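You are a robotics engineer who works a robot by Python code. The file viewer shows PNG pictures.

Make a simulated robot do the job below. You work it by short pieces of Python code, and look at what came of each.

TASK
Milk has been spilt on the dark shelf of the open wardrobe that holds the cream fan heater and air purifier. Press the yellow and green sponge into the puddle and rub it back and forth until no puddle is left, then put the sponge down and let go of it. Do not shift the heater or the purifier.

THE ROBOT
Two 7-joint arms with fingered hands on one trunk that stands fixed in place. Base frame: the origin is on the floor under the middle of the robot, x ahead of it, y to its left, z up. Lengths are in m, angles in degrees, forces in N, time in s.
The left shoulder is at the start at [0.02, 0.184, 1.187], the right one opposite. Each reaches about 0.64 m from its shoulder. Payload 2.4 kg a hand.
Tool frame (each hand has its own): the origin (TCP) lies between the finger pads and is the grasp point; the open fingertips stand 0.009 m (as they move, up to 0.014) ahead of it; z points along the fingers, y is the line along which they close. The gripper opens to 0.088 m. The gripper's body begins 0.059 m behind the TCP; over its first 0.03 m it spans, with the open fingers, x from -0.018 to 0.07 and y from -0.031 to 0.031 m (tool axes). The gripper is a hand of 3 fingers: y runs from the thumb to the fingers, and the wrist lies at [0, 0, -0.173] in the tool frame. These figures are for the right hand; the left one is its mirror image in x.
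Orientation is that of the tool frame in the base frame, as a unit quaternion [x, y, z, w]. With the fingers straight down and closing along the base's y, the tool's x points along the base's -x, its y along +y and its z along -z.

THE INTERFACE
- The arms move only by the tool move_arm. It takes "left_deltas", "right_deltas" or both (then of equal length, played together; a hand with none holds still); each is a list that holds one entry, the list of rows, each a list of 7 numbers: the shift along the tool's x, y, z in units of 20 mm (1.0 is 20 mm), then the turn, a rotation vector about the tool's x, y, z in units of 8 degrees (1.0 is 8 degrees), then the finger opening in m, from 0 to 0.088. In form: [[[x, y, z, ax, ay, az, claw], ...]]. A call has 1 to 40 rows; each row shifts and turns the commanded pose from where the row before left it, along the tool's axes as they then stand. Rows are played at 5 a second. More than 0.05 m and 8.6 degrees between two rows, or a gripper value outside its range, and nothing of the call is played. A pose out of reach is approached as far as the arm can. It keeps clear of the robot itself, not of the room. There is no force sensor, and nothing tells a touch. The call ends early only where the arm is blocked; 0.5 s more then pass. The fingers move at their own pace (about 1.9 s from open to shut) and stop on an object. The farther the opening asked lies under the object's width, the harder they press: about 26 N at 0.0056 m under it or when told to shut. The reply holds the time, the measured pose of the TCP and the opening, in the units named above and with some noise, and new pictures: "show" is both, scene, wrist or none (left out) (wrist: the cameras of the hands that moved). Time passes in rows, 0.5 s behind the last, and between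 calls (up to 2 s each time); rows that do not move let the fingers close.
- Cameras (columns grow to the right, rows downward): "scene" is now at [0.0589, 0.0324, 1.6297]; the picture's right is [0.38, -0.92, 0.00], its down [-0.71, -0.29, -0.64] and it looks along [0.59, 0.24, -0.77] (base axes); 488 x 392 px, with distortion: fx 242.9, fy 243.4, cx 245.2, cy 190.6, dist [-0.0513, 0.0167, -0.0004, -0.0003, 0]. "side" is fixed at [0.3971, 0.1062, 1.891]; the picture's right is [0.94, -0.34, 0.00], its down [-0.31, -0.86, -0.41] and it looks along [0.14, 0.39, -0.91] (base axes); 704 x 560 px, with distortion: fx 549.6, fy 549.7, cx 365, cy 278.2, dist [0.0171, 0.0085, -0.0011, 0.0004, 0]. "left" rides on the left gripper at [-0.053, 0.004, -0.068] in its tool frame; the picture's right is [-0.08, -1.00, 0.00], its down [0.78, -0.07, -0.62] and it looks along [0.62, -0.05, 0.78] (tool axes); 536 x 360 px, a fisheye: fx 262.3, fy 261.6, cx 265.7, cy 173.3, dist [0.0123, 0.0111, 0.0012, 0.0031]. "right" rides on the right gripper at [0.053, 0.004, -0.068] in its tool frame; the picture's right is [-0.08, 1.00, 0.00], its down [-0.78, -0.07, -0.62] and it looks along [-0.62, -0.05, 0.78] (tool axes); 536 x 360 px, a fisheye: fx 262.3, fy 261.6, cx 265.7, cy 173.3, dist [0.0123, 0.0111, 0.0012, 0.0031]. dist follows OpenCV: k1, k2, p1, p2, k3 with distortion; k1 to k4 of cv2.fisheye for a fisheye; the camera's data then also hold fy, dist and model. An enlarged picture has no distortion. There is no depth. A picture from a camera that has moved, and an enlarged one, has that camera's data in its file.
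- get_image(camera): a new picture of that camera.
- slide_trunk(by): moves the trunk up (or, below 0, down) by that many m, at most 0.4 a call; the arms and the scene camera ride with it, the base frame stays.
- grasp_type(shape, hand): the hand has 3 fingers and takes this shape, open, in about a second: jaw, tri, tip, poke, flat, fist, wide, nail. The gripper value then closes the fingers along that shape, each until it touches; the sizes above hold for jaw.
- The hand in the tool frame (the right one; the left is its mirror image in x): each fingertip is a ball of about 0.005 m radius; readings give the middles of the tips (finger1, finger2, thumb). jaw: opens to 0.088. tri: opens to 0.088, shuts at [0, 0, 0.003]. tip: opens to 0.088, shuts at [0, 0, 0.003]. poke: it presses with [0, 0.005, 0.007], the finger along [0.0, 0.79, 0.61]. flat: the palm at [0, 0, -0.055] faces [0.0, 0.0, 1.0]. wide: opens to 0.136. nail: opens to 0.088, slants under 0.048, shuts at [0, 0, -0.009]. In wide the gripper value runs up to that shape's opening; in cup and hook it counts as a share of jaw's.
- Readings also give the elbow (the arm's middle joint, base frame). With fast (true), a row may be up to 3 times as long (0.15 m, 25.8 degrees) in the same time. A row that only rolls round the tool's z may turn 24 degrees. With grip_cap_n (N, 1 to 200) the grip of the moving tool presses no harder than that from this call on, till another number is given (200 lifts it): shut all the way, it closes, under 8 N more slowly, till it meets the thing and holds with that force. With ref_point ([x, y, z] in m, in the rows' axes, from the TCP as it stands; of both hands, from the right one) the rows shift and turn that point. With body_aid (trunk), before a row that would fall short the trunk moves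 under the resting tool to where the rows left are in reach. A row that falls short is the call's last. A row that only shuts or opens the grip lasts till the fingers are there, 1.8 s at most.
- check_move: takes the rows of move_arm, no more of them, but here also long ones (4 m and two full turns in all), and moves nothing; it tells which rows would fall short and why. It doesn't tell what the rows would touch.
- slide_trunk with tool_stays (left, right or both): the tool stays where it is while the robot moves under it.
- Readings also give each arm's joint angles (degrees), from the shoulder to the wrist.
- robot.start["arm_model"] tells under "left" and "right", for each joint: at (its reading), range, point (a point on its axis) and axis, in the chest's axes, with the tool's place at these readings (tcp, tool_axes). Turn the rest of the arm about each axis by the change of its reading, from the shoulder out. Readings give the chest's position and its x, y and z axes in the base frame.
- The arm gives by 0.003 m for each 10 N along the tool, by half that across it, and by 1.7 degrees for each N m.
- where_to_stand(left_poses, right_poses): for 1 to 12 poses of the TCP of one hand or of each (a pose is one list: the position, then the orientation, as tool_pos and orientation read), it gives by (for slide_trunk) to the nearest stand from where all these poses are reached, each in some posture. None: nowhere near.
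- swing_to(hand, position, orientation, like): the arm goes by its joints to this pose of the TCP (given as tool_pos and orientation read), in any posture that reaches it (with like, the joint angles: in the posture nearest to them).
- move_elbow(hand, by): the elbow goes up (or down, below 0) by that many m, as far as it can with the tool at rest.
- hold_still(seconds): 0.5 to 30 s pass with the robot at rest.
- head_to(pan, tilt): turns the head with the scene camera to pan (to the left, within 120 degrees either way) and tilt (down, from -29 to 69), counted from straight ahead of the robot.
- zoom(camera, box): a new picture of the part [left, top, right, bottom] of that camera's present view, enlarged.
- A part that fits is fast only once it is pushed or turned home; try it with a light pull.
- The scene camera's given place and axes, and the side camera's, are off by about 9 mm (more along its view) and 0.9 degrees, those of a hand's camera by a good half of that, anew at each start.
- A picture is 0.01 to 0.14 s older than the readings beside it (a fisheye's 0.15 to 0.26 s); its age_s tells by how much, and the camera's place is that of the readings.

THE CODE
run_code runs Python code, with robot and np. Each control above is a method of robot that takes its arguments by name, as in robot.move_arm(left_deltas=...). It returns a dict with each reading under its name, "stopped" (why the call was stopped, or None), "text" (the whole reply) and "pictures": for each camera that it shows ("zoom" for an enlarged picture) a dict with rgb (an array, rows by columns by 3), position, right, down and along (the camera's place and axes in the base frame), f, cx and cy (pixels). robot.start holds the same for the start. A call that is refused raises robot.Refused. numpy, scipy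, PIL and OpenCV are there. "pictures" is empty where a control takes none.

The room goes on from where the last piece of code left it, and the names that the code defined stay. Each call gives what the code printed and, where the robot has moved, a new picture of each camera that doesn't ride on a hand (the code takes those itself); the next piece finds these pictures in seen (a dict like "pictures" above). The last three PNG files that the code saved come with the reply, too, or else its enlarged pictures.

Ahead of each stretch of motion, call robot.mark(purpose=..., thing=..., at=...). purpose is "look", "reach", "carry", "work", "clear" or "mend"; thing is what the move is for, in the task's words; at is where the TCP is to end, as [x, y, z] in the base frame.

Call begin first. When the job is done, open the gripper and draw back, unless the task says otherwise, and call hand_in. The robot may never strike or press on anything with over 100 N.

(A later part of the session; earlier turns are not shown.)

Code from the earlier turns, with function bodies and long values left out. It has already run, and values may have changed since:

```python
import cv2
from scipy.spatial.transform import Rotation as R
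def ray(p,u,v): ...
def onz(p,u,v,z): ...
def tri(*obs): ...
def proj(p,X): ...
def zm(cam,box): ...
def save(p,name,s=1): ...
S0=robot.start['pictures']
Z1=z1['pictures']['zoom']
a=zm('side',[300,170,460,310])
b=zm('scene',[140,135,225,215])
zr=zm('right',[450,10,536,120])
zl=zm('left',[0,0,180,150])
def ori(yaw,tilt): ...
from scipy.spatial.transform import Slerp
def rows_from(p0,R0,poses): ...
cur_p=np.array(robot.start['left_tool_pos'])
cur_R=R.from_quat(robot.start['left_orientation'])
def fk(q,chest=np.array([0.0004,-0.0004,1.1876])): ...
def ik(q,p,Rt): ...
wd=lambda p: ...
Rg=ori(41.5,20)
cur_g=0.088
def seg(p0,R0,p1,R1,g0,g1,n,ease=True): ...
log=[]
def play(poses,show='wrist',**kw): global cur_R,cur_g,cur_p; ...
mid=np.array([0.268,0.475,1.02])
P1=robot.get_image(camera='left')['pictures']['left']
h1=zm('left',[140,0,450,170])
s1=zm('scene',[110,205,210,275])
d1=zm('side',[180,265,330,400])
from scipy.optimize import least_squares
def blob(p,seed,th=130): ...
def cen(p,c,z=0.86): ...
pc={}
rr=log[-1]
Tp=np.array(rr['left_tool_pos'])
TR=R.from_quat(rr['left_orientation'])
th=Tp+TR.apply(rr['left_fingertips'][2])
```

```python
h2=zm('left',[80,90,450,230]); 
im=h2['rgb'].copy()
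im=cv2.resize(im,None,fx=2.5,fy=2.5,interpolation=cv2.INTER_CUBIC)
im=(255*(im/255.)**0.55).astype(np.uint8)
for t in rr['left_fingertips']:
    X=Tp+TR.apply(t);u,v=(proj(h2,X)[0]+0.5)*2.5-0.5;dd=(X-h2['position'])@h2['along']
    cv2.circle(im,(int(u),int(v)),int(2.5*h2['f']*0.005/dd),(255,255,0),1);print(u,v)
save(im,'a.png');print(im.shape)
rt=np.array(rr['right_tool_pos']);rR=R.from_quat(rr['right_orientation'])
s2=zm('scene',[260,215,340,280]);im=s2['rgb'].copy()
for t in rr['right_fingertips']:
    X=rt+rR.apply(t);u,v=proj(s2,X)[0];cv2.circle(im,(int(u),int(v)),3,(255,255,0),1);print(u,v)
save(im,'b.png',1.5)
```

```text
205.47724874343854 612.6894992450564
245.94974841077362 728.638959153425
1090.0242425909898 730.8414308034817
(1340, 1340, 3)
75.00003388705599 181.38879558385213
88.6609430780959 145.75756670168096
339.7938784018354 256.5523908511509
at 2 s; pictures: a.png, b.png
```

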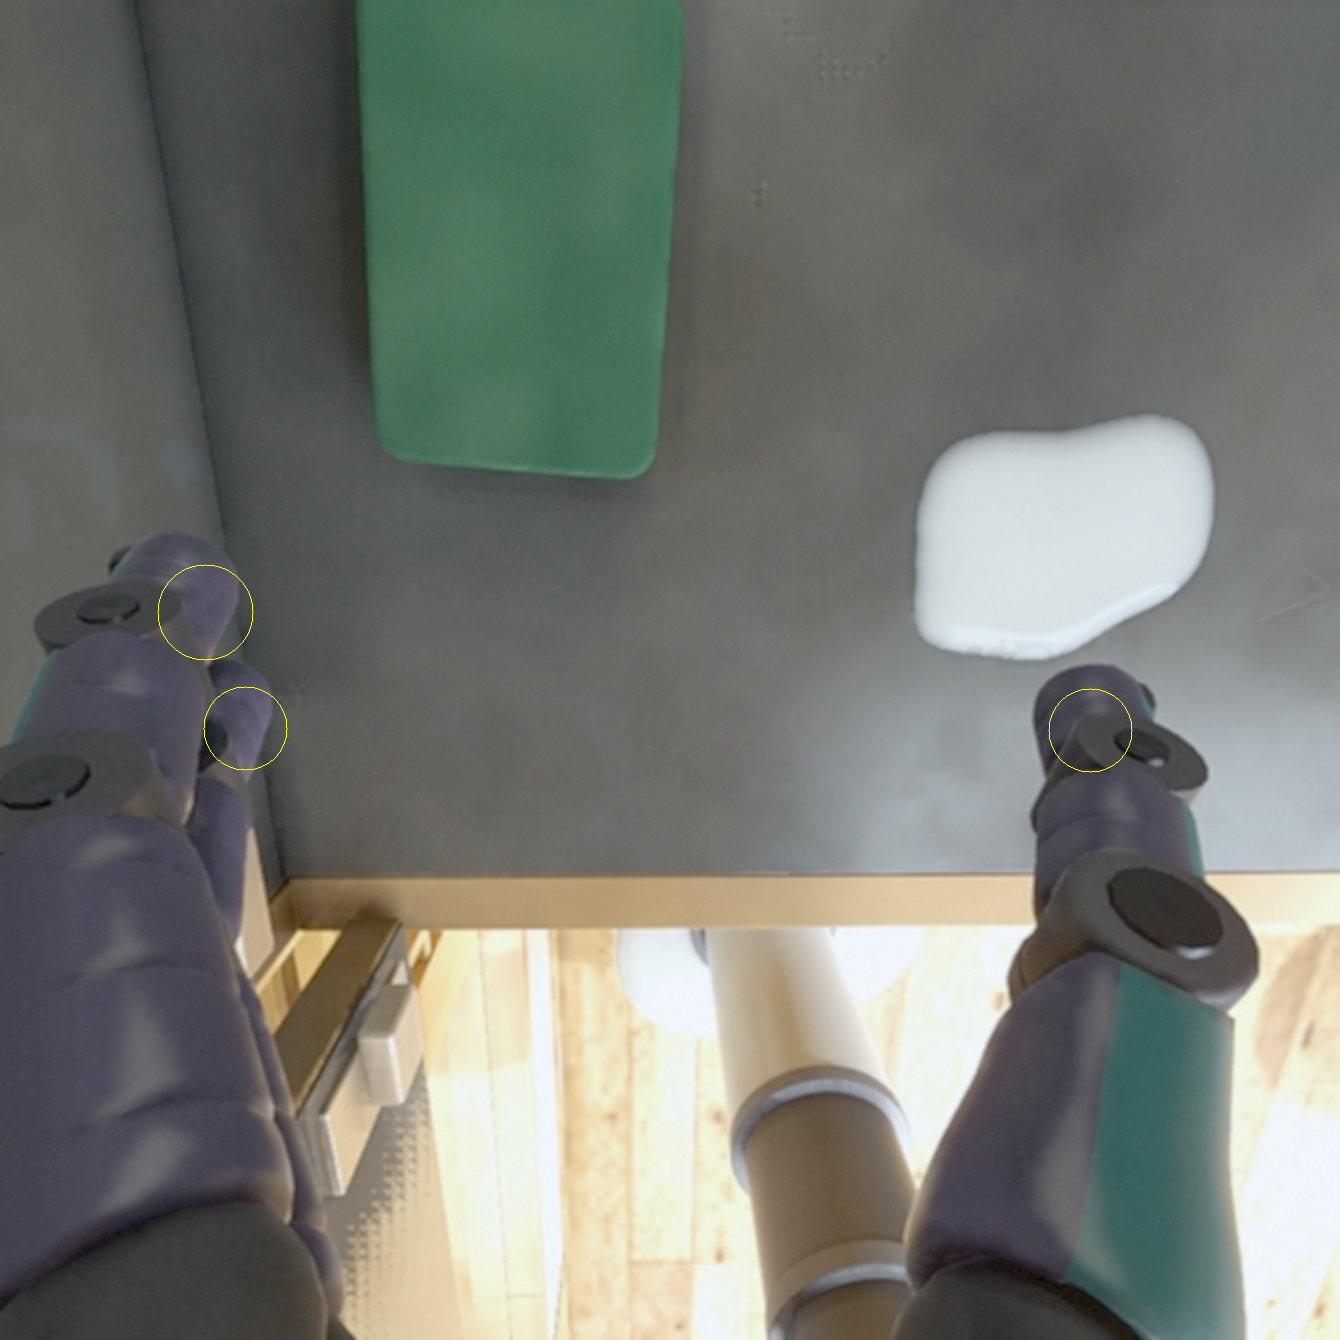

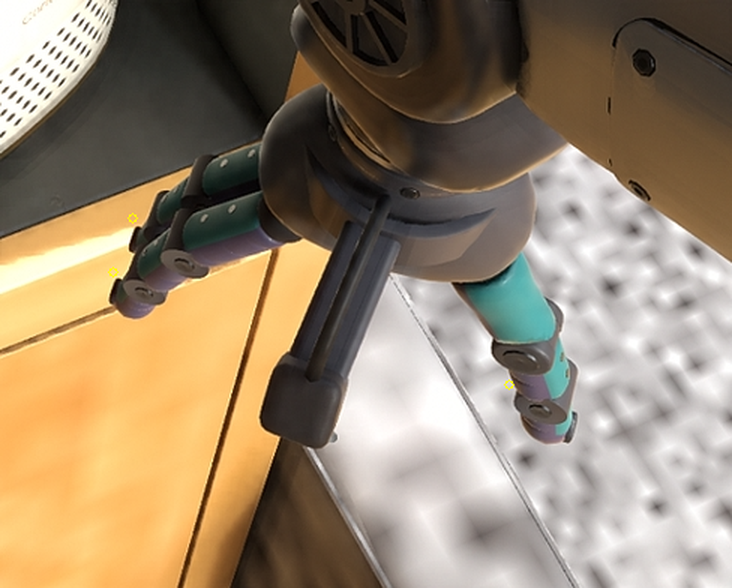

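```python
def corr(p,x):
    B=np.stack([p['right'],p['down'],p['along']],1)
    Bn=B@R.from_rotvec(x[3:]).as_matrix()
    q=dict(p);q['position']=np.array(p['position'])+B@x[:3];q['right'],q['down'],q['along']=Bn.T;return q
tipsL=[Tp+TR.apply(t) for t in rr['left_fingertips']];tipsR=[rt+rR.apply(t) for t in rr['right_fingertips']]
th0=np.array(robot.start['left_tool_pos'])+R.from_quat(robot.start['left_orientation']).apply(robot.start['left_fingertips'][2])
known=[('L',h2,183/2.5,588/2.5,tipsL[0],0.001),('L',h2,226/2.5,706/2.5,tipsL[1],0.001),('L',h2,1085/2.5,714/2.5,tipsL[2],0.001),
 ('C',s2,133/1.5,301/1.5,tipsR[0],0.002),('C',s2,544/1.5,424/1.5,tipsR[2],0.002),('C',s1,296/1.5,193/1.5,tipsL[2],0.002),('S',d1,333,310,tipsL[2],0.002),('S',S0['side'],202,467,th0,0.003)]
s=1/1.5
obs=[('L',h1,97*s,135*s,'c0'),('L',h1,311*s,159*s,'c1'),('L',h1,291*s,486*s,'c2'),('L',h1,111*s,472*s,'c3'),
 ('L',zl,154,223,'c0'),('L',zl,179,139,'c1'),('L',zl,333,301,'c2'),('L',zl,298,357,'c3'),
 ('S',Z1,234,103,'c0'),('S',Z1,325,152,'c1'),('S',Z1,236,287,'c2'),('S',Z1,143,235,'c3'),('C',s1,254*s,321*s,'c2'),
 ('S',Z1,244,299,'b2'),('L',zl,351,305,'b2'),('C',s1,272*s,346*s,'b2'),
 ('L',*pc['h1'],'pud'),('L',*pc['zl'],'pud'),('S',*pc['d1'],'pud'),('C',*pc['s1'],'pud'),
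 ('S',a,178,436,'f1'),('C',b,241*s,460*s,'f1'),('S',a,370,225,'f2'),('C',b,256*s,256*s,'f2'),('S',a,281,264,'ce'),('C',b,217*s,286*s,'ce')]
def unpack(x):
    cams={'L':x[0:6],'S':x[6:12],'C':x[12:18]}
    cx,cy,zt,yaw,l,w,zs=x[18:25];u=np.array([np.cos(yaw),np.sin(yaw),0]);v=np.array([-u[1],u[0],0]);c=np.array([cx,cy,zt])
    P={'c0':c+u*l/2+v*w/2,'c1':c+u*l/2-v*w/2,'c2':c-u*l/2-v*w/2,'c3':c-u*l/2+v*w/2}
    P['b2']=np.r_[P['c2'][:2],zs+0.001];P['pud']=np.r_[x[25:27],zs+0.001];P['f1']=np.r_[x[27:29],zs+0.002];P['f2']=np.r_[x[29:31],zs+0.002];P['ce']=x[31:34]
    return cams,P
def rres(p,u,v,X):
    o,d=ray(p,u,v);e=X-o;return e-d*(e@d)
def res(x):
    cams,P=unpack(x);out=[]
    for k,sp,sr in (('L',0.003,0.3),('S',0.006,0.55),('C',0.006,0.55)):
        out+=list(cams[k][:3]/np.array([sp,sp,sp*1.5]))+list(np.degrees(cams[k][3:])/sr)
    for k,p,u,v,X,sg in known: out+=list(rres(corr(p,cams[k]),u,v,X)/sg)
    for k,p,u,v,n in obs: out+=list(rres(corr(p,cams[k]),u,v,P[n])/0.0015)
    return np.array(out)
x0=np.r_[np.zeros(18),0.3,0.55,0.895,0.72,0.095,0.065,0.865,0.36,0.4,0.5,0.57,0.64,0.65,0.57,0.62,0.9]
sol=least_squares(res,x0);x=sol.x;sd=np.sqrt(np.diag(np.linalg.inv(sol.jac.T@sol.jac)))
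print('cost',sol.cost);print(x[18:27].round(4),np.degrees(x[21]));print(sd[18:27].round(4))
cams,PP=unpack(x)
for k in cams:print(k,cams[k][:3].round(4),np.degrees(cams[k][3:]).round(2))
```

```text
cost 7.803133313930204
[0.2958 0.5477 0.9047 0.7272 0.0964 0.0643 0.877  0.3525 0.3978] 41.66422987653001
[0.001  0.0012 0.0023 0.0081 0.0011 0.001  0.0022 0.0013 0.0012]
L [0.001  0.002  0.0018] [-0.13  0.09 -0.09]
S [-0.0021  0.0002 -0.0082] [ 0.01 -0.5   0.08]
C [-0.0016 -0.0025  0.0086] [ 0.24 -0.38 -0.3 ]
at 2 s; pictures: none, as the robot has not moved
```

```python
Rg=ori(41.7,20);G=np.array([0.296,0.548,0.892]);pre=G-Rg.apply([0,0,0.055])
robot.mark(purpose='reach',thing='yellow and green sponge',at=pre.tolist())
r=play(seg(cur_p,cur_R,pre,Rg,0.088,0.088,5))
P2=robot.get_image(camera='left')['pictures']['left'];r2=r
h3=zm('left',[100,0,460,230])
save(P2,'a.png',1.5);save(h3,'b.png',2);print({k:v for k,v in h3.items() if k!='rgb'})
```

```text
stopped None t 3.7 cmd [0.282  0.5355 0.9437] meas [0.2818 0.5372 0.943 ] err [-0.0002  0.0017 -0.0007] rot err [ 0.08 -0.04 -0.19]
 open 0.0881 tips [[-0.0078, 0.0488, 0.0026], [0.0081, 0.0489, 0.003], [-0.0003, -0.0496, 0.0029]] q [122.5, 40.0, -39.3, 78.5, 49.8, -24.0, 38.7] elbow [0.1776, 0.3498, 1.261] wall 0.147 chest [0.0004, -0.0002, 1.1876]
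{'position': array([0.2998, 0.5586, 1.0253]), 'right': array([ 0.7239, -0.6891,  0.0335]), 'down': array([-0.6613, -0.6792,  0.3184]), 'along': array([-0.1966, -0.2527, -0.9473]), 'f': 274.4, 'cx': 237.6, 'cy': 364.3, 'age_s': 0.253}
at 4 s; pictures: scene, side, a.png, b.png
```

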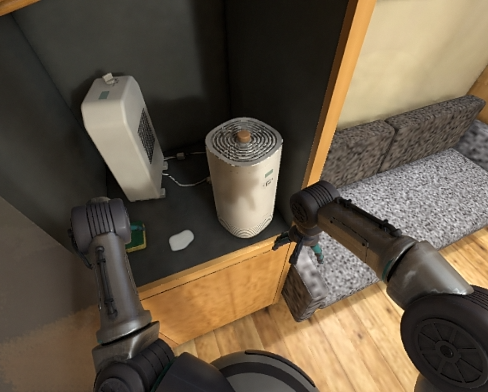

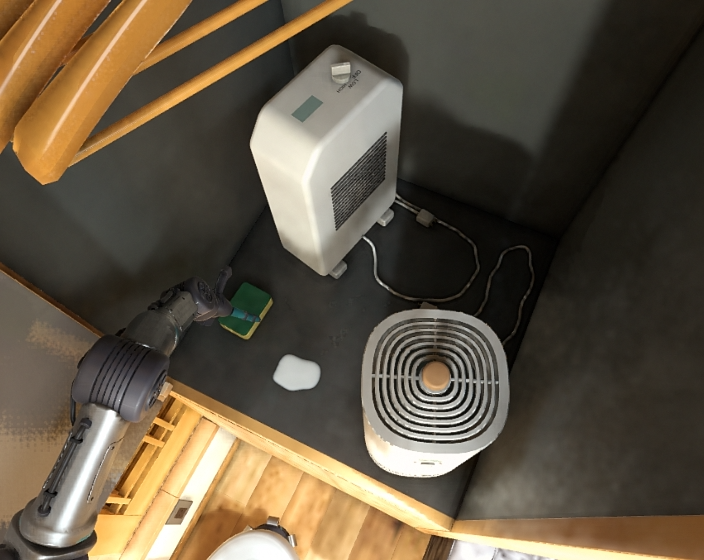

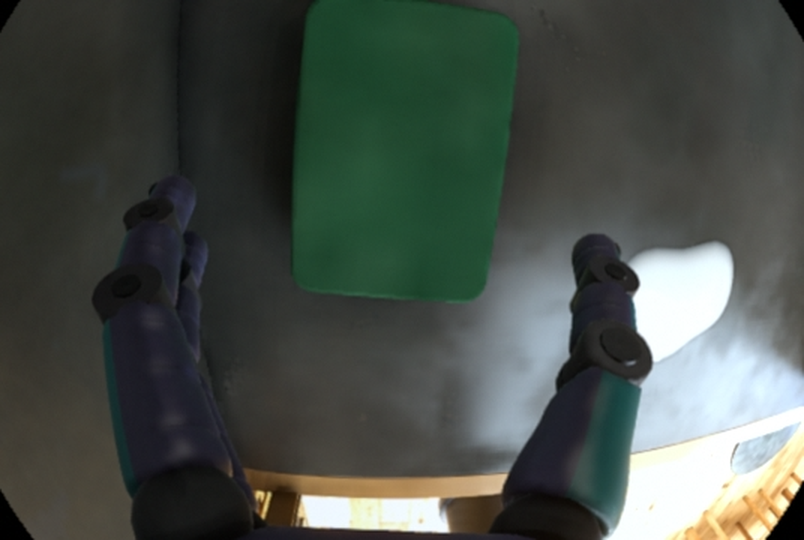

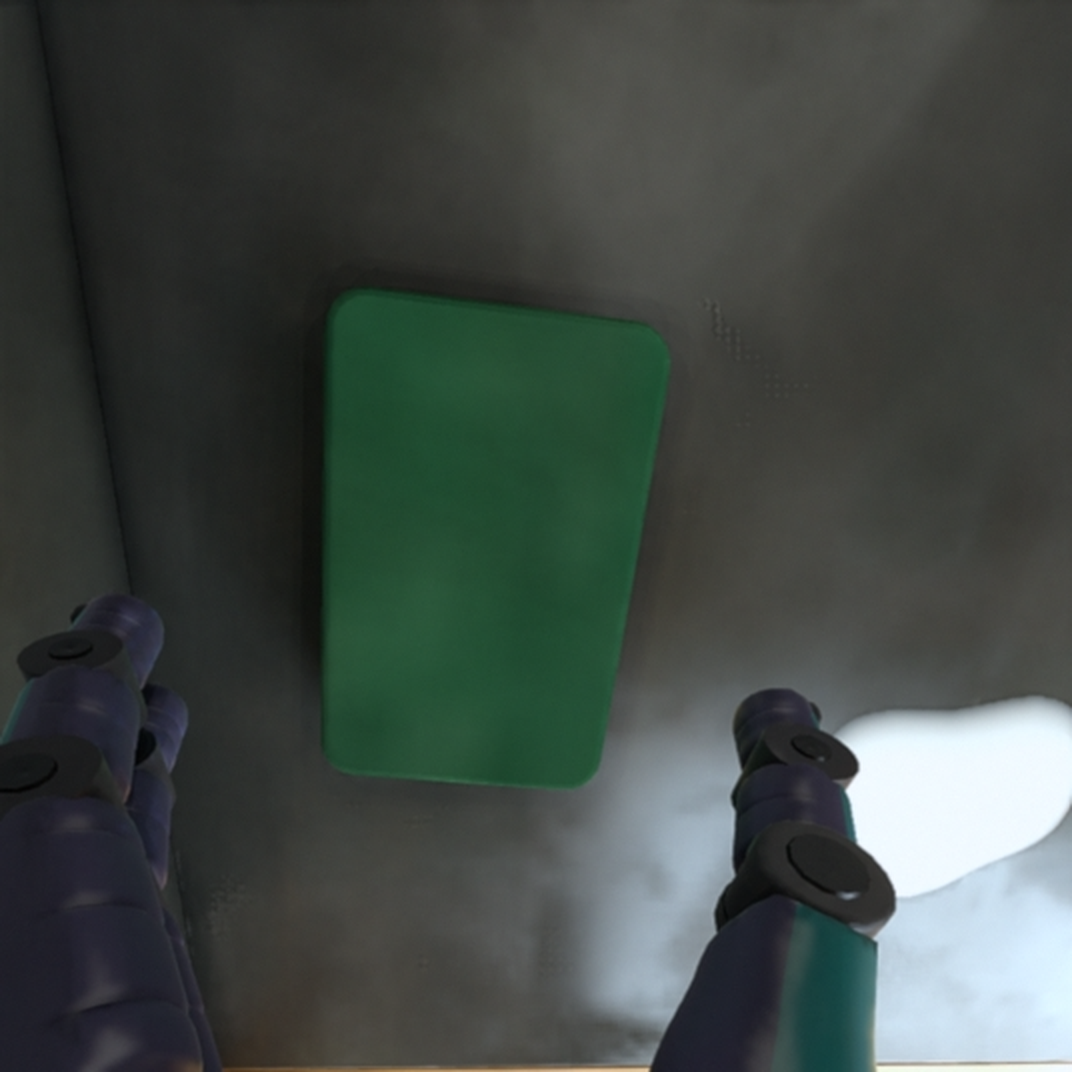

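```python
obs+=[('L',h3,327/2,284/2,'c0'),('L',h3,675/2,325/2,'c1'),('L',h3,596/2,791/2,'c2'),('L',h3,321/2,772/2,'c3')]
sol=least_squares(res,x);x=sol.x;sd=np.sqrt(np.diag(np.linalg.inv(sol.jac.T@sol.jac)))
print('cost',sol.cost);print(x[18:27].round(4),np.degrees(x[21]));print(sd[18:27].round(4))
cams,PP=unpack(x)
for k in cams:print(k,cams[k][:3].round(4),np.degrees(cams[k][3:]).round(2))
H1=corr(h1,cams['L']);H3=corr(h3,cams['L'])
print('marks',tri((H1,360*s,162*s),(H3,709/2,302/2)),tri((H1,402*s,213*s),(H3,771/2,385/2)),tri((H1,391*s,240*s),(H3,745/2,420/2)))
for (u,v),(u2,v2) in zip([(97,135),(311,159),(291,486),(111,472)],[(327,284),(675,325),(596,791),(321,772)]): print(tri((H1,u*s,v*s),(H3,u2/2,v2/2)))
zs=x[24]
c=blob(h1,(370,345),140);_,_,_,PW=cen(H1,c,zs+0.001)
U=np.array([np.cos(np.radians(44.5)),np.sin(np.radians(44.5)),0]);V=np.array([-U[1],U[0],0])
pc0=PP['pud'];print('pud u',((PW-pc0)@U).min(),((PW-pc0)@U).max(),'v',((PW-pc0)@V).min(),((PW-pc0)@V).max())
Sd=corr(S0['side'],cams['S'])
for n,(u,v,z) in dict(front=(300,452,zs),heater=(322,275,zs+0.015),heater2=(283,248,zs+0.015),foot=(338,278,zs),pur=(362,378,1.24),pur2=(372,432,1.24),pur3=(375,325,1.24),purlow=(375,462,zs)).items():
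    X=onz(Sd,u,v,z);print(n,X.round(3),round((X-pc0)@U,3),round((X-pc0)@V,3))
X=onz(corr(P1,cams['L']),795/1.6,220/1.6,zs);print('pur base',X,(X-pc0)@U,(X-pc0)@V)
for u in (100,500): X=onz(H1,u*s,742*s,zs);print('front',X,(X-pc0)@U,(X-pc0)@V)
```

```text
cost 10.631467417026535
[0.2969 0.5481 0.9038 0.7236 0.0966 0.0647 0.8762 0.3532 0.3977] 41.457843341850584
[0.0008 0.0008 0.0017 0.007  0.0009 0.0009 0.002  0.0012 0.0011]
L [0.0008 0.0023 0.0018] [0.   0.1  0.04]
S [-0.0025  0.0004 -0.0089] [ 0.01 -0.41  0.17]
C [-0.0022 -0.0024  0.0086] [ 0.26 -0.29 -0.27]
marks (array([0.3781, 0.5534, 0.8738]), [0.0005, 0.0005]) (array([0.3766, 0.5303, 0.8796]), [0.0001, 0.0001]) (array([0.3702, 0.5276, 0.8748]), [0.0001, 0.0001])
(array([0.3109, 0.6014, 0.9104]), [0.0012, 0.0012])
(array([0.3533, 0.5553, 0.9078]), [0.0005, 0.0005])
(array([0.2825, 0.491 , 0.9021]), [0.001, 0.001])
(array([0.2372, 0.5411, 0.899 ]), [0.0008, 0.0008])
pud u -0.032949234578773176 0.032663589045330885 v -0.04248313411324509 0.04061482633532532
front [0.318 0.259 0.876] -0.122 -0.074
heater [0.46  0.57  0.891] 0.197 0.048
heater2 [0.404 0.656 0.891] 0.217 0.149
foot [0.49  0.559 0.876] 0.211 0.019
pur [0.441 0.261 1.24 ] -0.034 -0.159
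pur2 [0.43  0.197 1.24 ] -0.086 -0.197
pur3 [0.479 0.319 1.24 ] 0.035 -0.144
purlow [0.438 0.198 0.876] -0.08 -0.202
pur base [0.46163994 0.27790809 0.87621845] -0.006590009724392984 -0.16145658926017303
front [0.12806836 0.46996092 0.87621845] -0.10989848002409894 0.20932858882878008
front [0.27056829 0.3271554  0.87621845] -0.10835405348695319 0.007592974216313261
at 4 s; pictures: none, as the robot has not moved
```

```python
G=np.array([0.2965,0.547,0.894])
robot.mark(purpose='reach',thing='yellow and green sponge',at=G.tolist())
poses=seg(cur_p,cur_R,G,Rg,0.088,0.084,5)+[(G,Rg,0.084),(G,Rg,0.052),(G,Rg,0.052)]
r=play(poses)
P3=robot.get_image(camera='left')['pictures']['left'];r3=r
save(P3,'a.png',1.5);save(zm('side',[180,250,330,400]),'b.png');save(zm('scene',[110,205,210,275]),'c.png',1.5)
```

```text
stopped None t 6.8 cmd [0.2965 0.547  0.894 ] meas [0.2968 0.5446 0.895 ] err [ 0.0003 -0.0024  0.001 ] rot err [ 0.08 -0.04 -0.19]
 open 0.0263 tips [[-0.0083, 0.0163, 0.0031], [0.0087, 0.0148, 0.0035], [-0.0004, -0.019, 0.0023]] q [105.5, 43.5, -29.1, 64.3, 50.9, -25.0, 42.3] elbow [0.185, 0.3599, 1.2089] wall 0.145 chest [0.0004, -0.0003, 1.1876]
at 7 s; pictures: scene, side, a.png, b.png, c.png
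```

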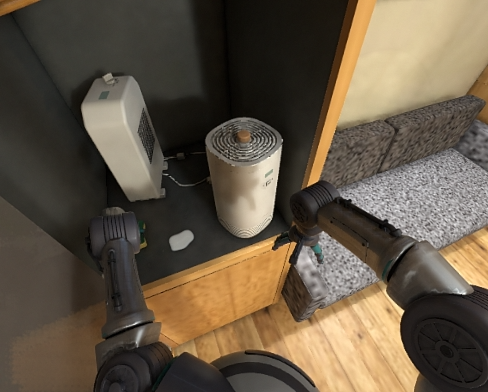

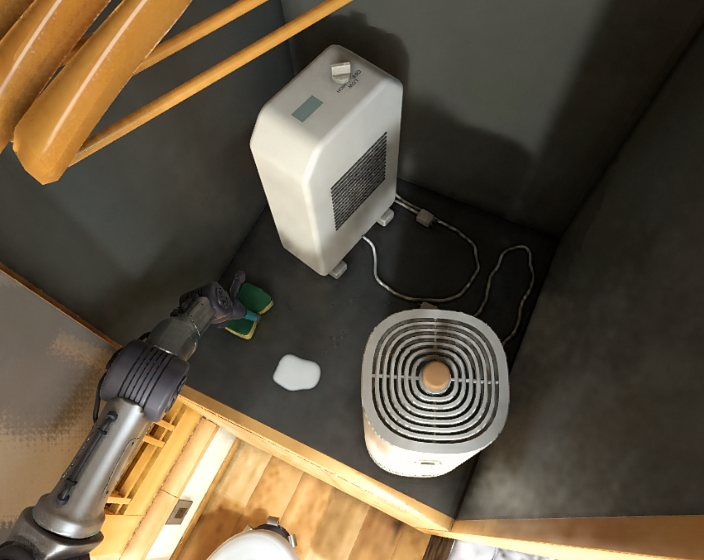

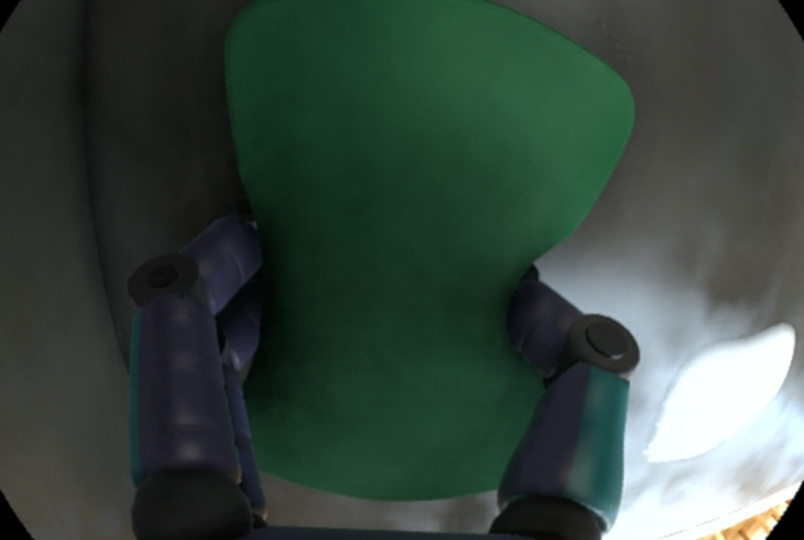

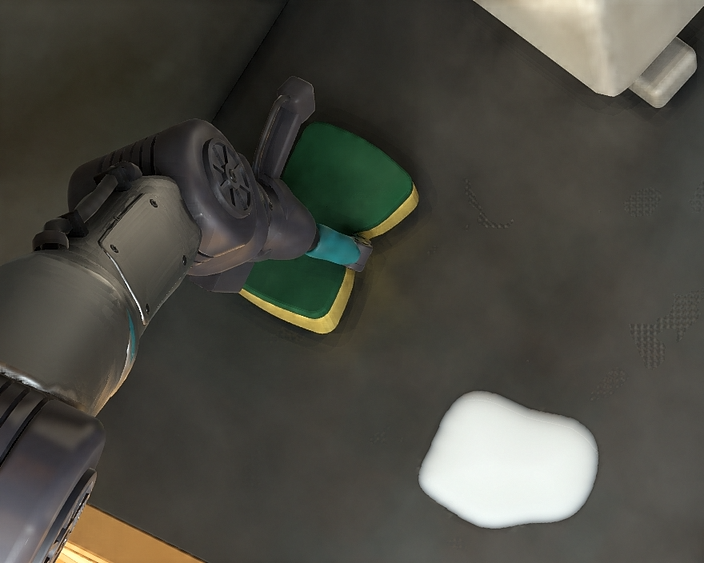

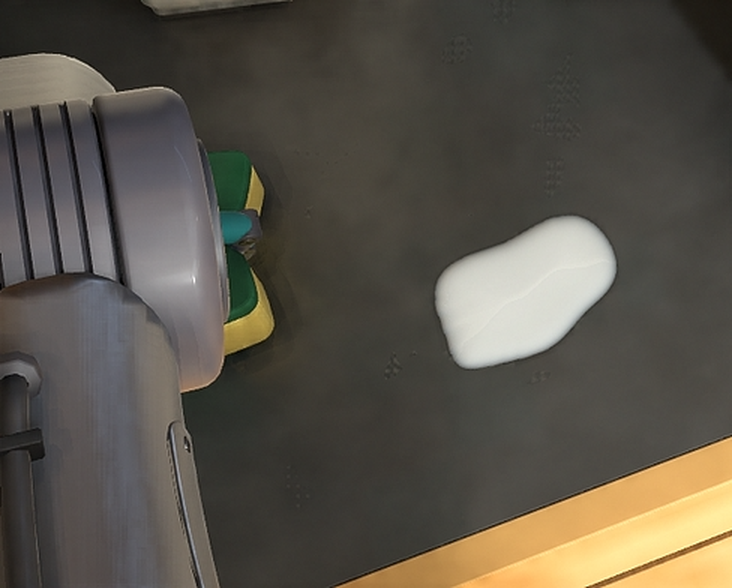

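```python
def spline(pts,n,Rr,g):
    from scipy.interpolate import CubicSpline
    pts=np.array(pts,float);d=np.r_[0,np.cumsum(np.linalg.norm(np.diff(pts,axis=0),axis=1))];cs=CubicSpline(d/d[-1],pts,bc_type='natural')
    out=[]
    for i in range(1,n+1):
        s=i/n;s=0.3*s+0.7*(3*s*s-2*s**3);out.append((cs(s),Rr,g))
    return out
over=np.array([0.353,0.398,0.912])
robot.mark(purpose='carry',thing='yellow and green sponge',at=over.tolist())
poses=spline([cur_p,cur_p+[0.003,-0.008,0.02],[0.325,0.475,0.932],over+[-0.004,0.012,0.011],over],10,Rg,0.052)
r=play(poses)
P4=robot.get_image(camera='left')['pictures']['left']
save(P4,'a.png',1.5);save(zm('side',[220,300,370,430]),'b.png');save(zm('scene',[135,205,225,275]),'c.png',1.5)
```

```text
stopped None t 9.8 cmd [0.353 0.398 0.912] meas [0.3525 0.398  0.914 ] err [-0.0005  0.      0.002 ] rot err [ 0.08 -0.04 -0.19]
 open 0.0364 tips [[-0.0082, 0.0212, 0.0043], [0.0074, 0.02, 0.0034], [-0.0001, -0.0283, 0.0032]] q [117.6, 20.4, -21.7, 93.5, 57.1, -6.0, 49.8] elbow [0.2261, 0.2739, 1.2668] wall 0.235 chest [0.0004, -0.0004, 1.1876]
at 10 s; pictures: scene, side, a.png, b.png, c.png
```

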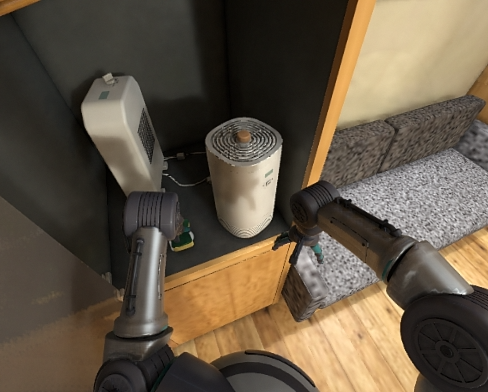

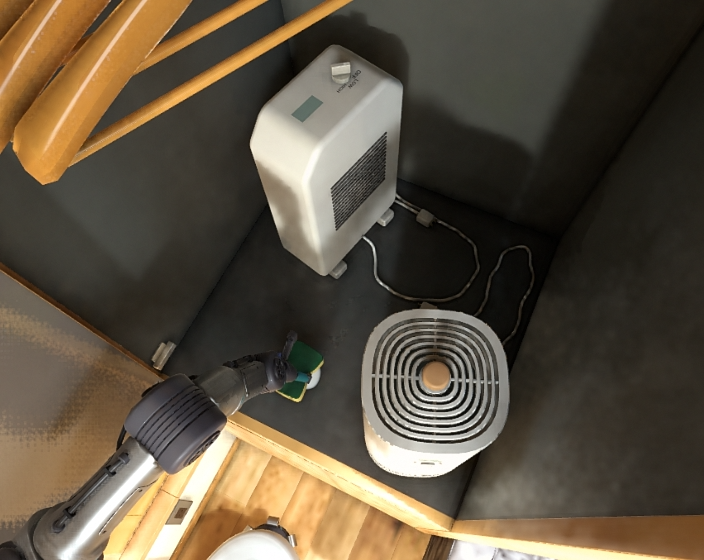

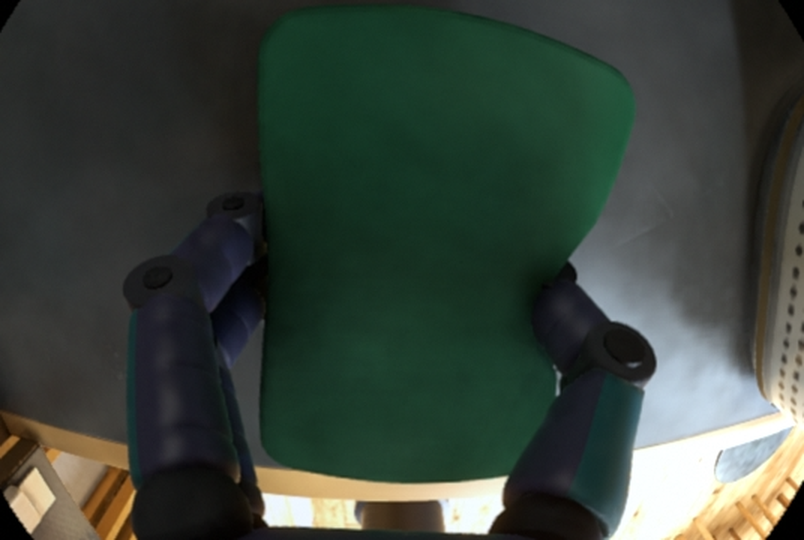

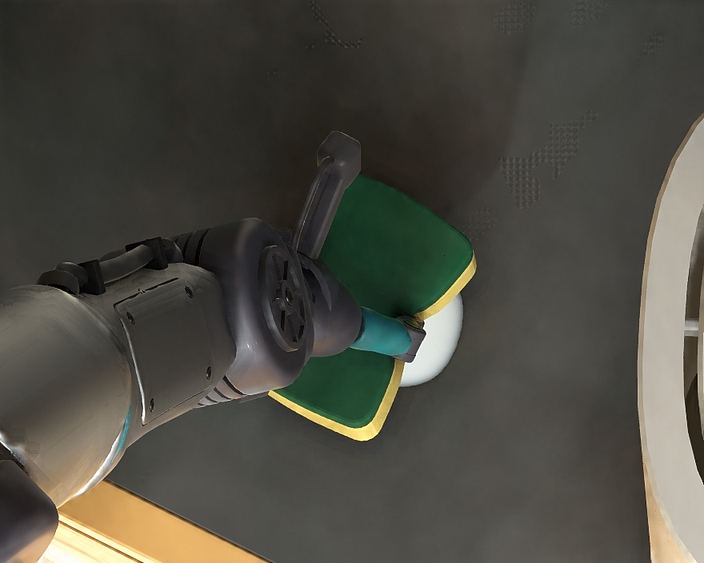

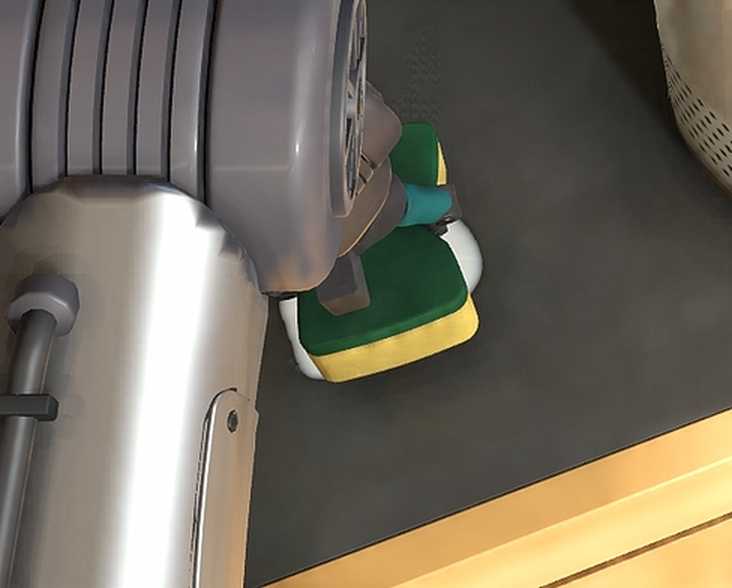

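```python
d4=corr(zm('side',[260,335,340,410]),cams['S']);s4=corr(zm('scene',[160,213,210,260]),cams['C']);h4=corr(zm('left',[100,0,460,340]),cams['L'])
save(d4,'a.png',1.3);save(s4,'b.png',1.8);save(h4,'c.png',1.6)
```

```text
at 10 s; pictures: a.png, b.png, c.png
```

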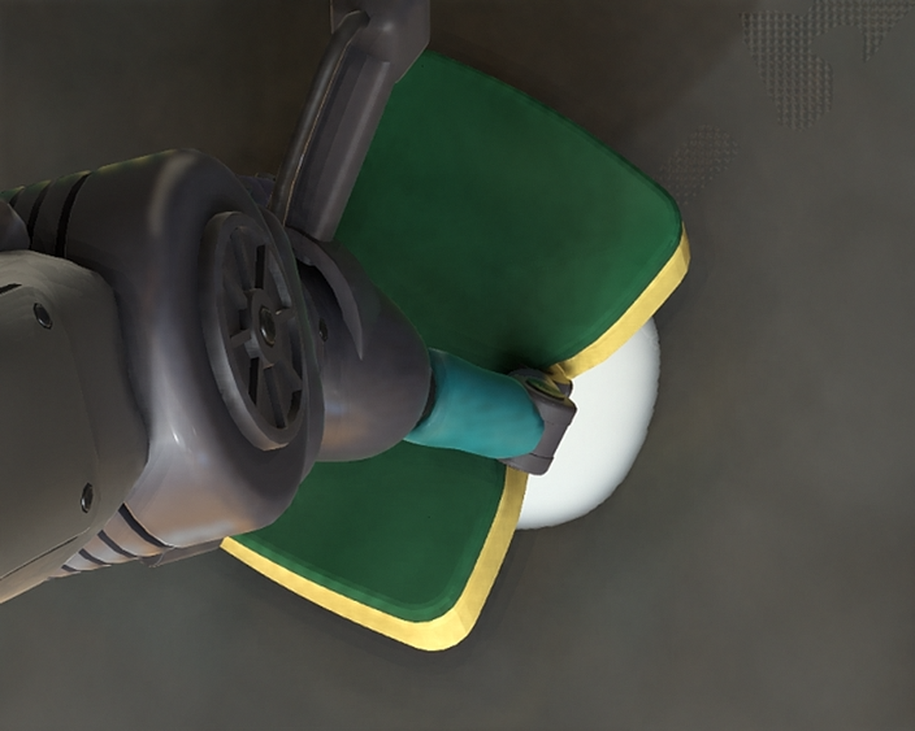

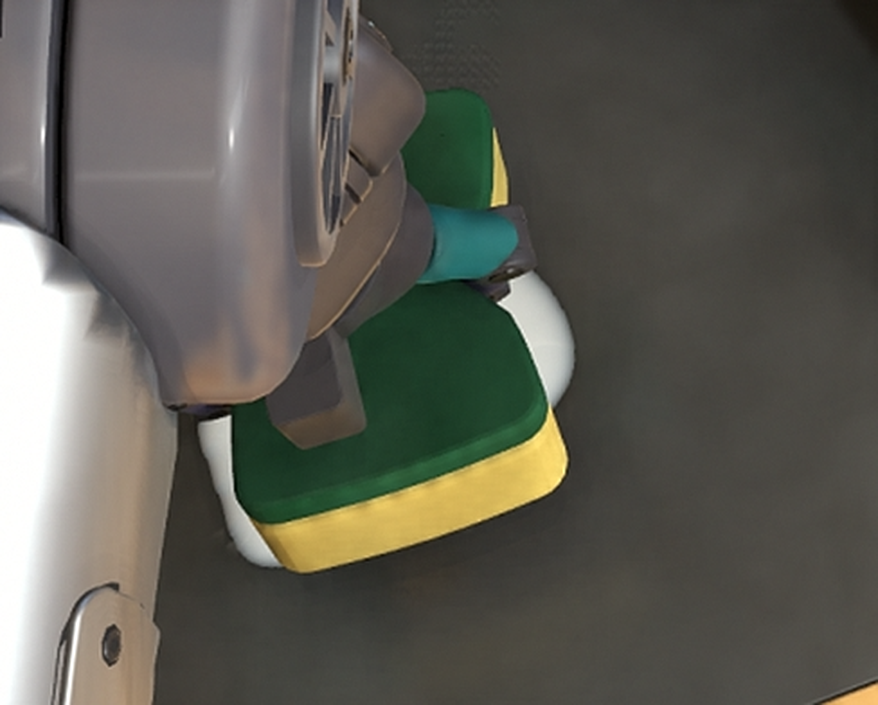

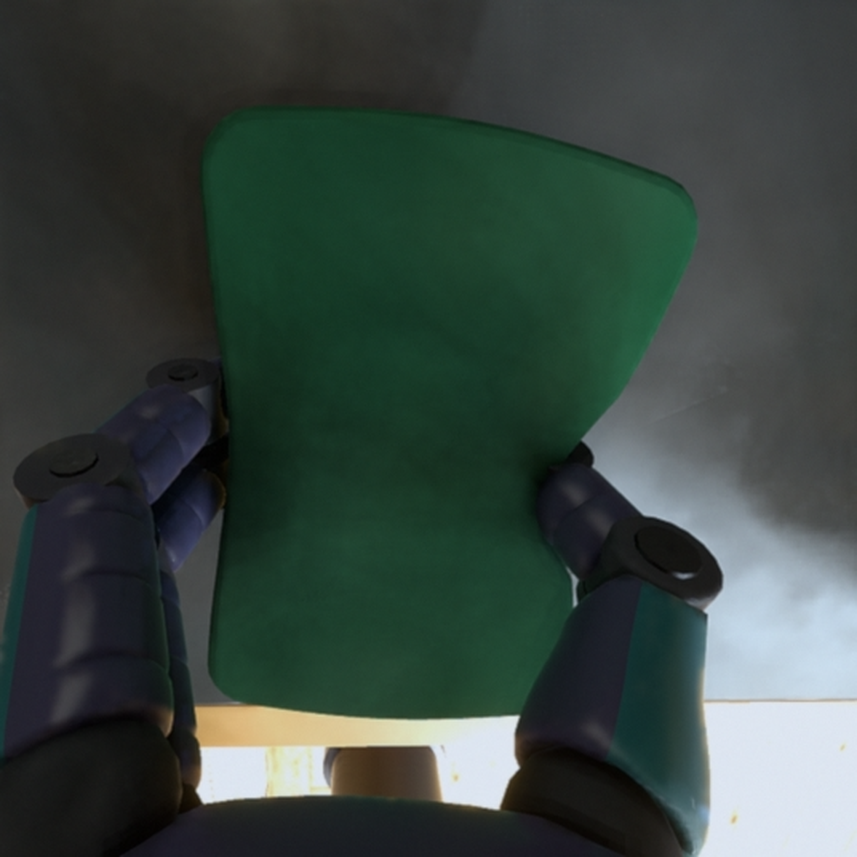

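```python
print('near-right bottom',tri((d4,452/1.3,648/1.3),(s4,565/1.8,482/1.8)))
print('near-right green low',tri((d4,442/1.3,617/1.3),(s4,543/1.8,428/1.8)))
print('far-right top',tri((d4,678/1.3,215/1.3),(s4,480/1.8,96/1.8)),tri((d4,678/1.3,215/1.3),(h4,688/1.6,196/1.6)),tri((s4,480/1.8,96/1.8),(h4,688/1.6,196/1.6)))
print('near-left top',tri((s4,243/1.8,503/1.8),(h4,216/1.6,690/1.6)))
print('near-left bottom',onz(s4,290/1.8,570/1.8,0.896),onz(s4,290/1.8,570/1.8,0.886))
```

```text
near-right bottom (array([0.3438, 0.3404, 0.8992]), [0.0001, 0.0001])
near-right green low (array([0.3447, 0.3416, 0.9216]), [0.0006, 0.0006])
far-right top (array([0.4084, 0.3954, 0.9307]), [0.0001, 0.0001]) (array([0.4085, 0.3954, 0.9311]), [0.0001, 0.0001]) (array([0.4086, 0.3954, 0.9307]), [0.0002, 0.0002])
near-left top (array([0.3006, 0.3861, 0.9328]), [0.0004, 0.0004])
near-left bottom [0.30343381 0.38646455 0.896     ] [0.30670742 0.39125621 0.886     ]
at 10 s; pictures: none, as the robot has not moved
```

```python
U=np.array([np.cos(np.radians(42)),np.sin(np.radians(42)),0]);V=np.array([-U[1],U[0],0])
C0=np.array([0.353,0.398,0.0]);zw=0.889
def wp(u,v,z): return C0+U*u+V*v+np.array([0,0,z])
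poses=seg(cur_p,Rg,wp(0,0.005,zw),Rg,0.052,0.052,4)+[(wp(0,0.005,zw),Rg,0.052)]
N=34
for i in range(1,N+1):
    u=0.028*np.sin(2*np.pi*i/8); v=np.interp(i,[0,4,10,16,30,34],[0.005,0.0,-0.02,-0.02,0.03,0.03])
    poses.append((wp(u,v,zw),Rg,0.052))
robot.mark(purpose='work',thing='milk puddle, with the yellow and green sponge',at=poses[-1][0].tolist())
r=play(poses)
def look():
    global Ph,dz,sz
    Ph=robot.get_image(camera='left')['pictures']['left'];dz=zm('side',[220,300,370,430]);sz=zm('scene',[135,200,225,275])
    save(Ph,'a.png',1.5);save(dz,'b.png');save(sz,'c.png',1.5)
look()
```

```text
stopped None t 18.0 cmd [0.3537 0.439  0.889 ] meas [0.355  0.4388 0.8922] err [ 0.0013 -0.0002  0.0032] rot err [-0.   -0.09 -0.07]
 open 0.0367 tips [[-0.0082, 0.0212, 0.0043], [0.0074, 0.02, 0.0034], [-0.0001, -0.0283, 0.0032]] q [106.3, 20.5, -29.2, 80.7, 71.9, -17.3, 39.9] elbow [0.2337, 0.2795, 1.2258] wall 0.236 chest [-0.0002, -0.0002, 1.1883]
at 18 s; pictures: scene, side, a.png, b.png, c.png
```

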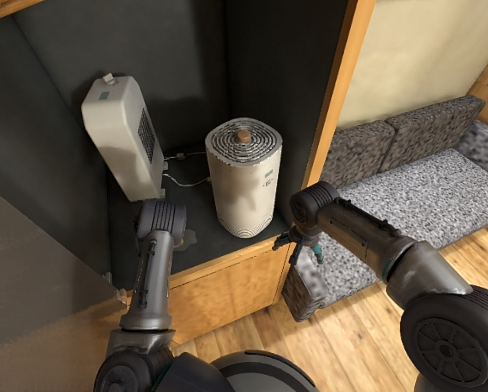

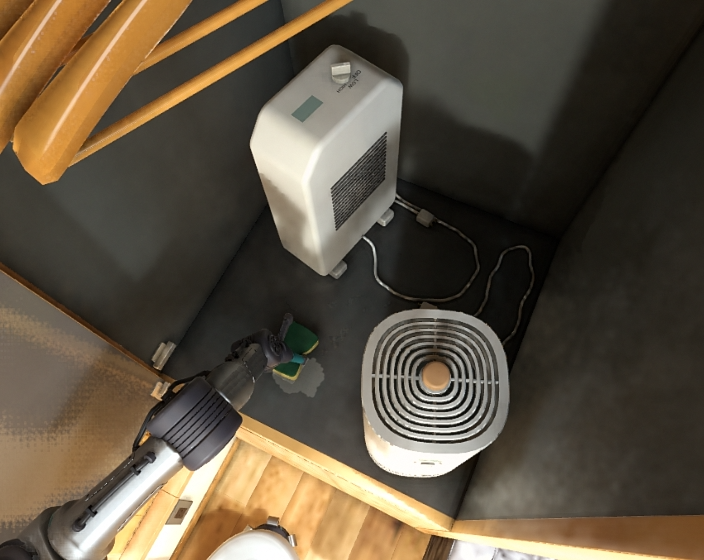

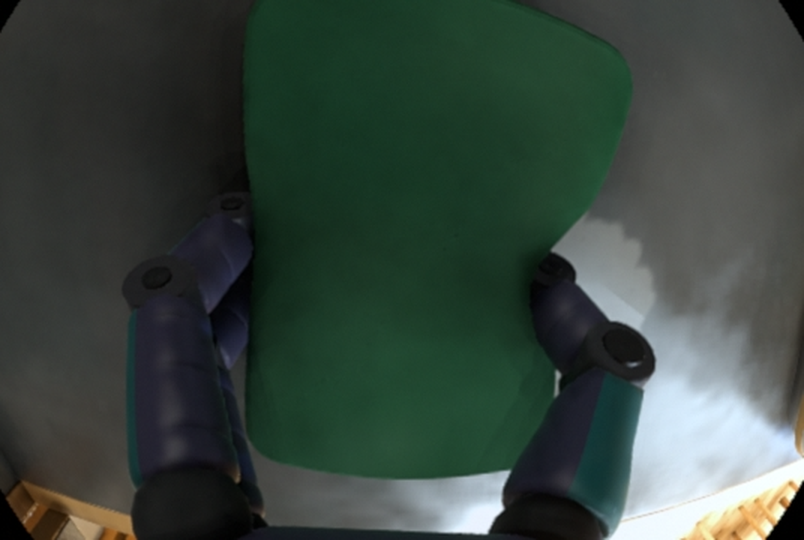

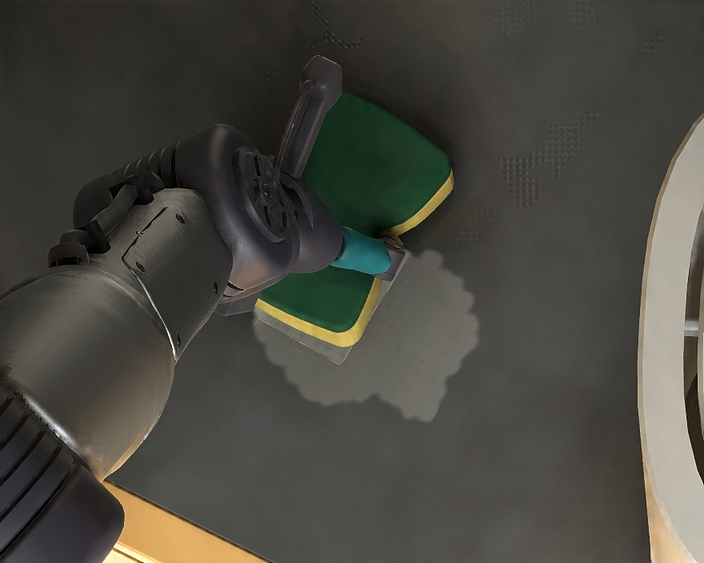

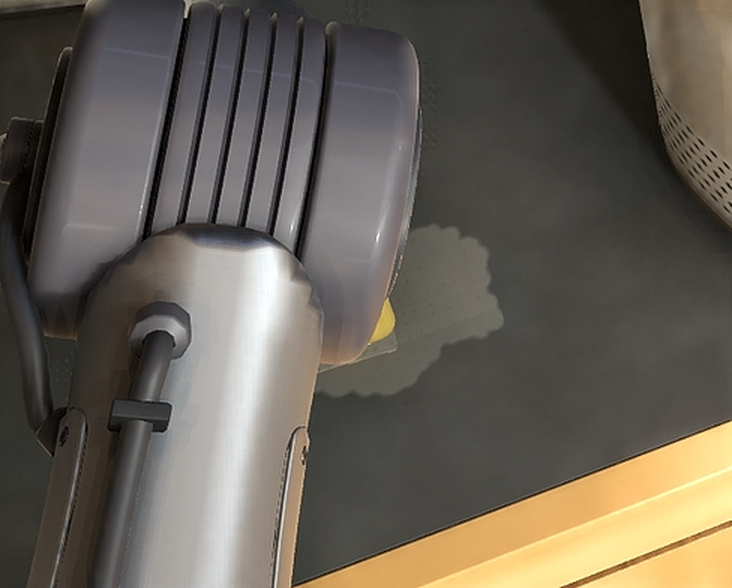

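```python
D=corr(dz,cams['S'])
for u,v in [(255,325),(285,380),(325,405),(375,397),(430,421),(447,380),(478,330),(465,285),(435,251),(341,364)]:
    X=onz(D,u,v,0.876);print((u,v),round((X-C0)@U,3),round((X-C0)@V,3))
e=zm('side',[262,335,340,405]);save(e,'a.png',1.3)
print(dz['rgb'][330:350,410:450].mean((0,1)),dz['rgb'][430:450,440:480].mean((0,1)))
```

```text
(255, 325) -0.024 0.038
(285, 380) -0.038 0.014
(325, 405) -0.039 -0.007
(375, 397) -0.026 -0.024
(430, 421) -0.024 -0.05
(447, 380) -0.005 -0.048
(478, 330) 0.02 -0.049
(465, 285) 0.035 -0.034
(435, 251) 0.042 -0.014
(341, 364) -0.021 -0.004
[104.97875 103.57375  95.77875] [77.405  76.5125 71.665 ]
at 18 s; pictures: a.png
```

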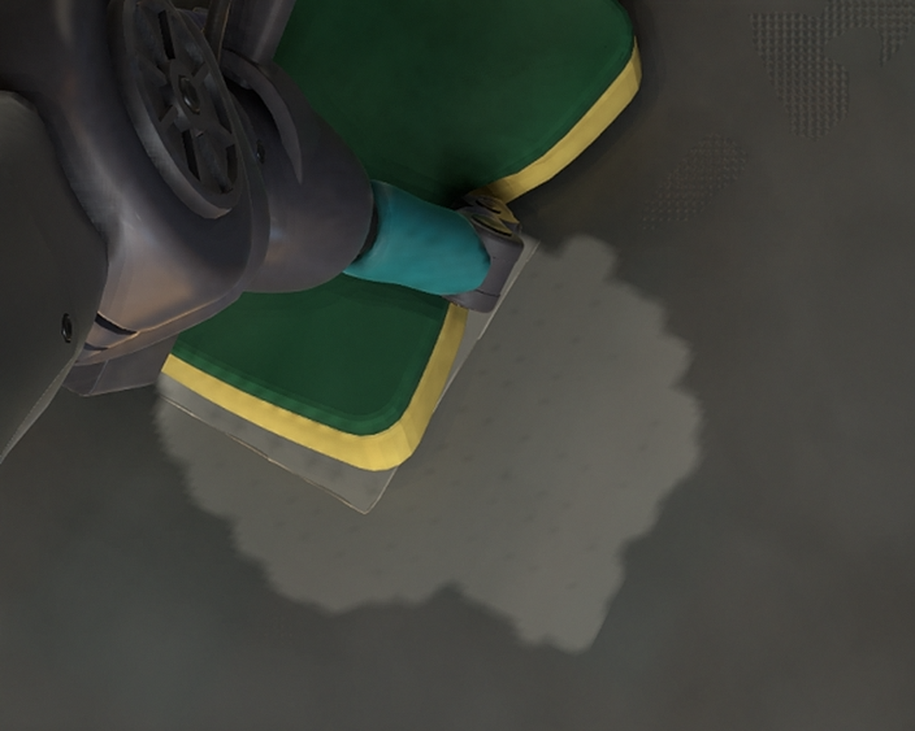

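```python
zw=0.8875
poses=[];N=40
for i in range(1,N+1):
    u=0.032*np.cos(2*np.pi*i/8); v=np.interp(i,[0,14,22,38,40],[0.03,-0.032,-0.032,0.034,0.034])
    poses.append((wp(u,v,zw),Rg,0.052))
robot.mark(purpose='work',thing='milk puddle, with the yellow and green sponge',at=poses[-1][0].tolist())
r=play(poses);look()
print(dz['rgb'][330:350,410:450].mean((0,1)),dz['rgb'][430:450,440:480].mean((0,1)))
```

```text
stopped None t 26.5 cmd [0.354  0.4447 0.8875] meas [0.3551 0.4436 0.8902] err [ 0.0011 -0.0011  0.0027] rot err [-0.12  0.25 -0.  ]
 open 0.0366 tips [[-0.0077, 0.0198, 0.0039], [0.0079, 0.0173, 0.0016], [-0.0005, -0.0285, 0.0035]] q [103.2, 18.2, -33.5, 78.3, 75.8, -22.0, 40.1] elbow [0.2394, 0.2732, 1.2156] wall 0.244 chest [-0.0012, -0.0009, 1.1867]
[86.8375  86.23875 80.40875] [79.87375 78.835   73.9    ]
at 26 s; pictures: scene, side, a.png, b.png, c.png
```

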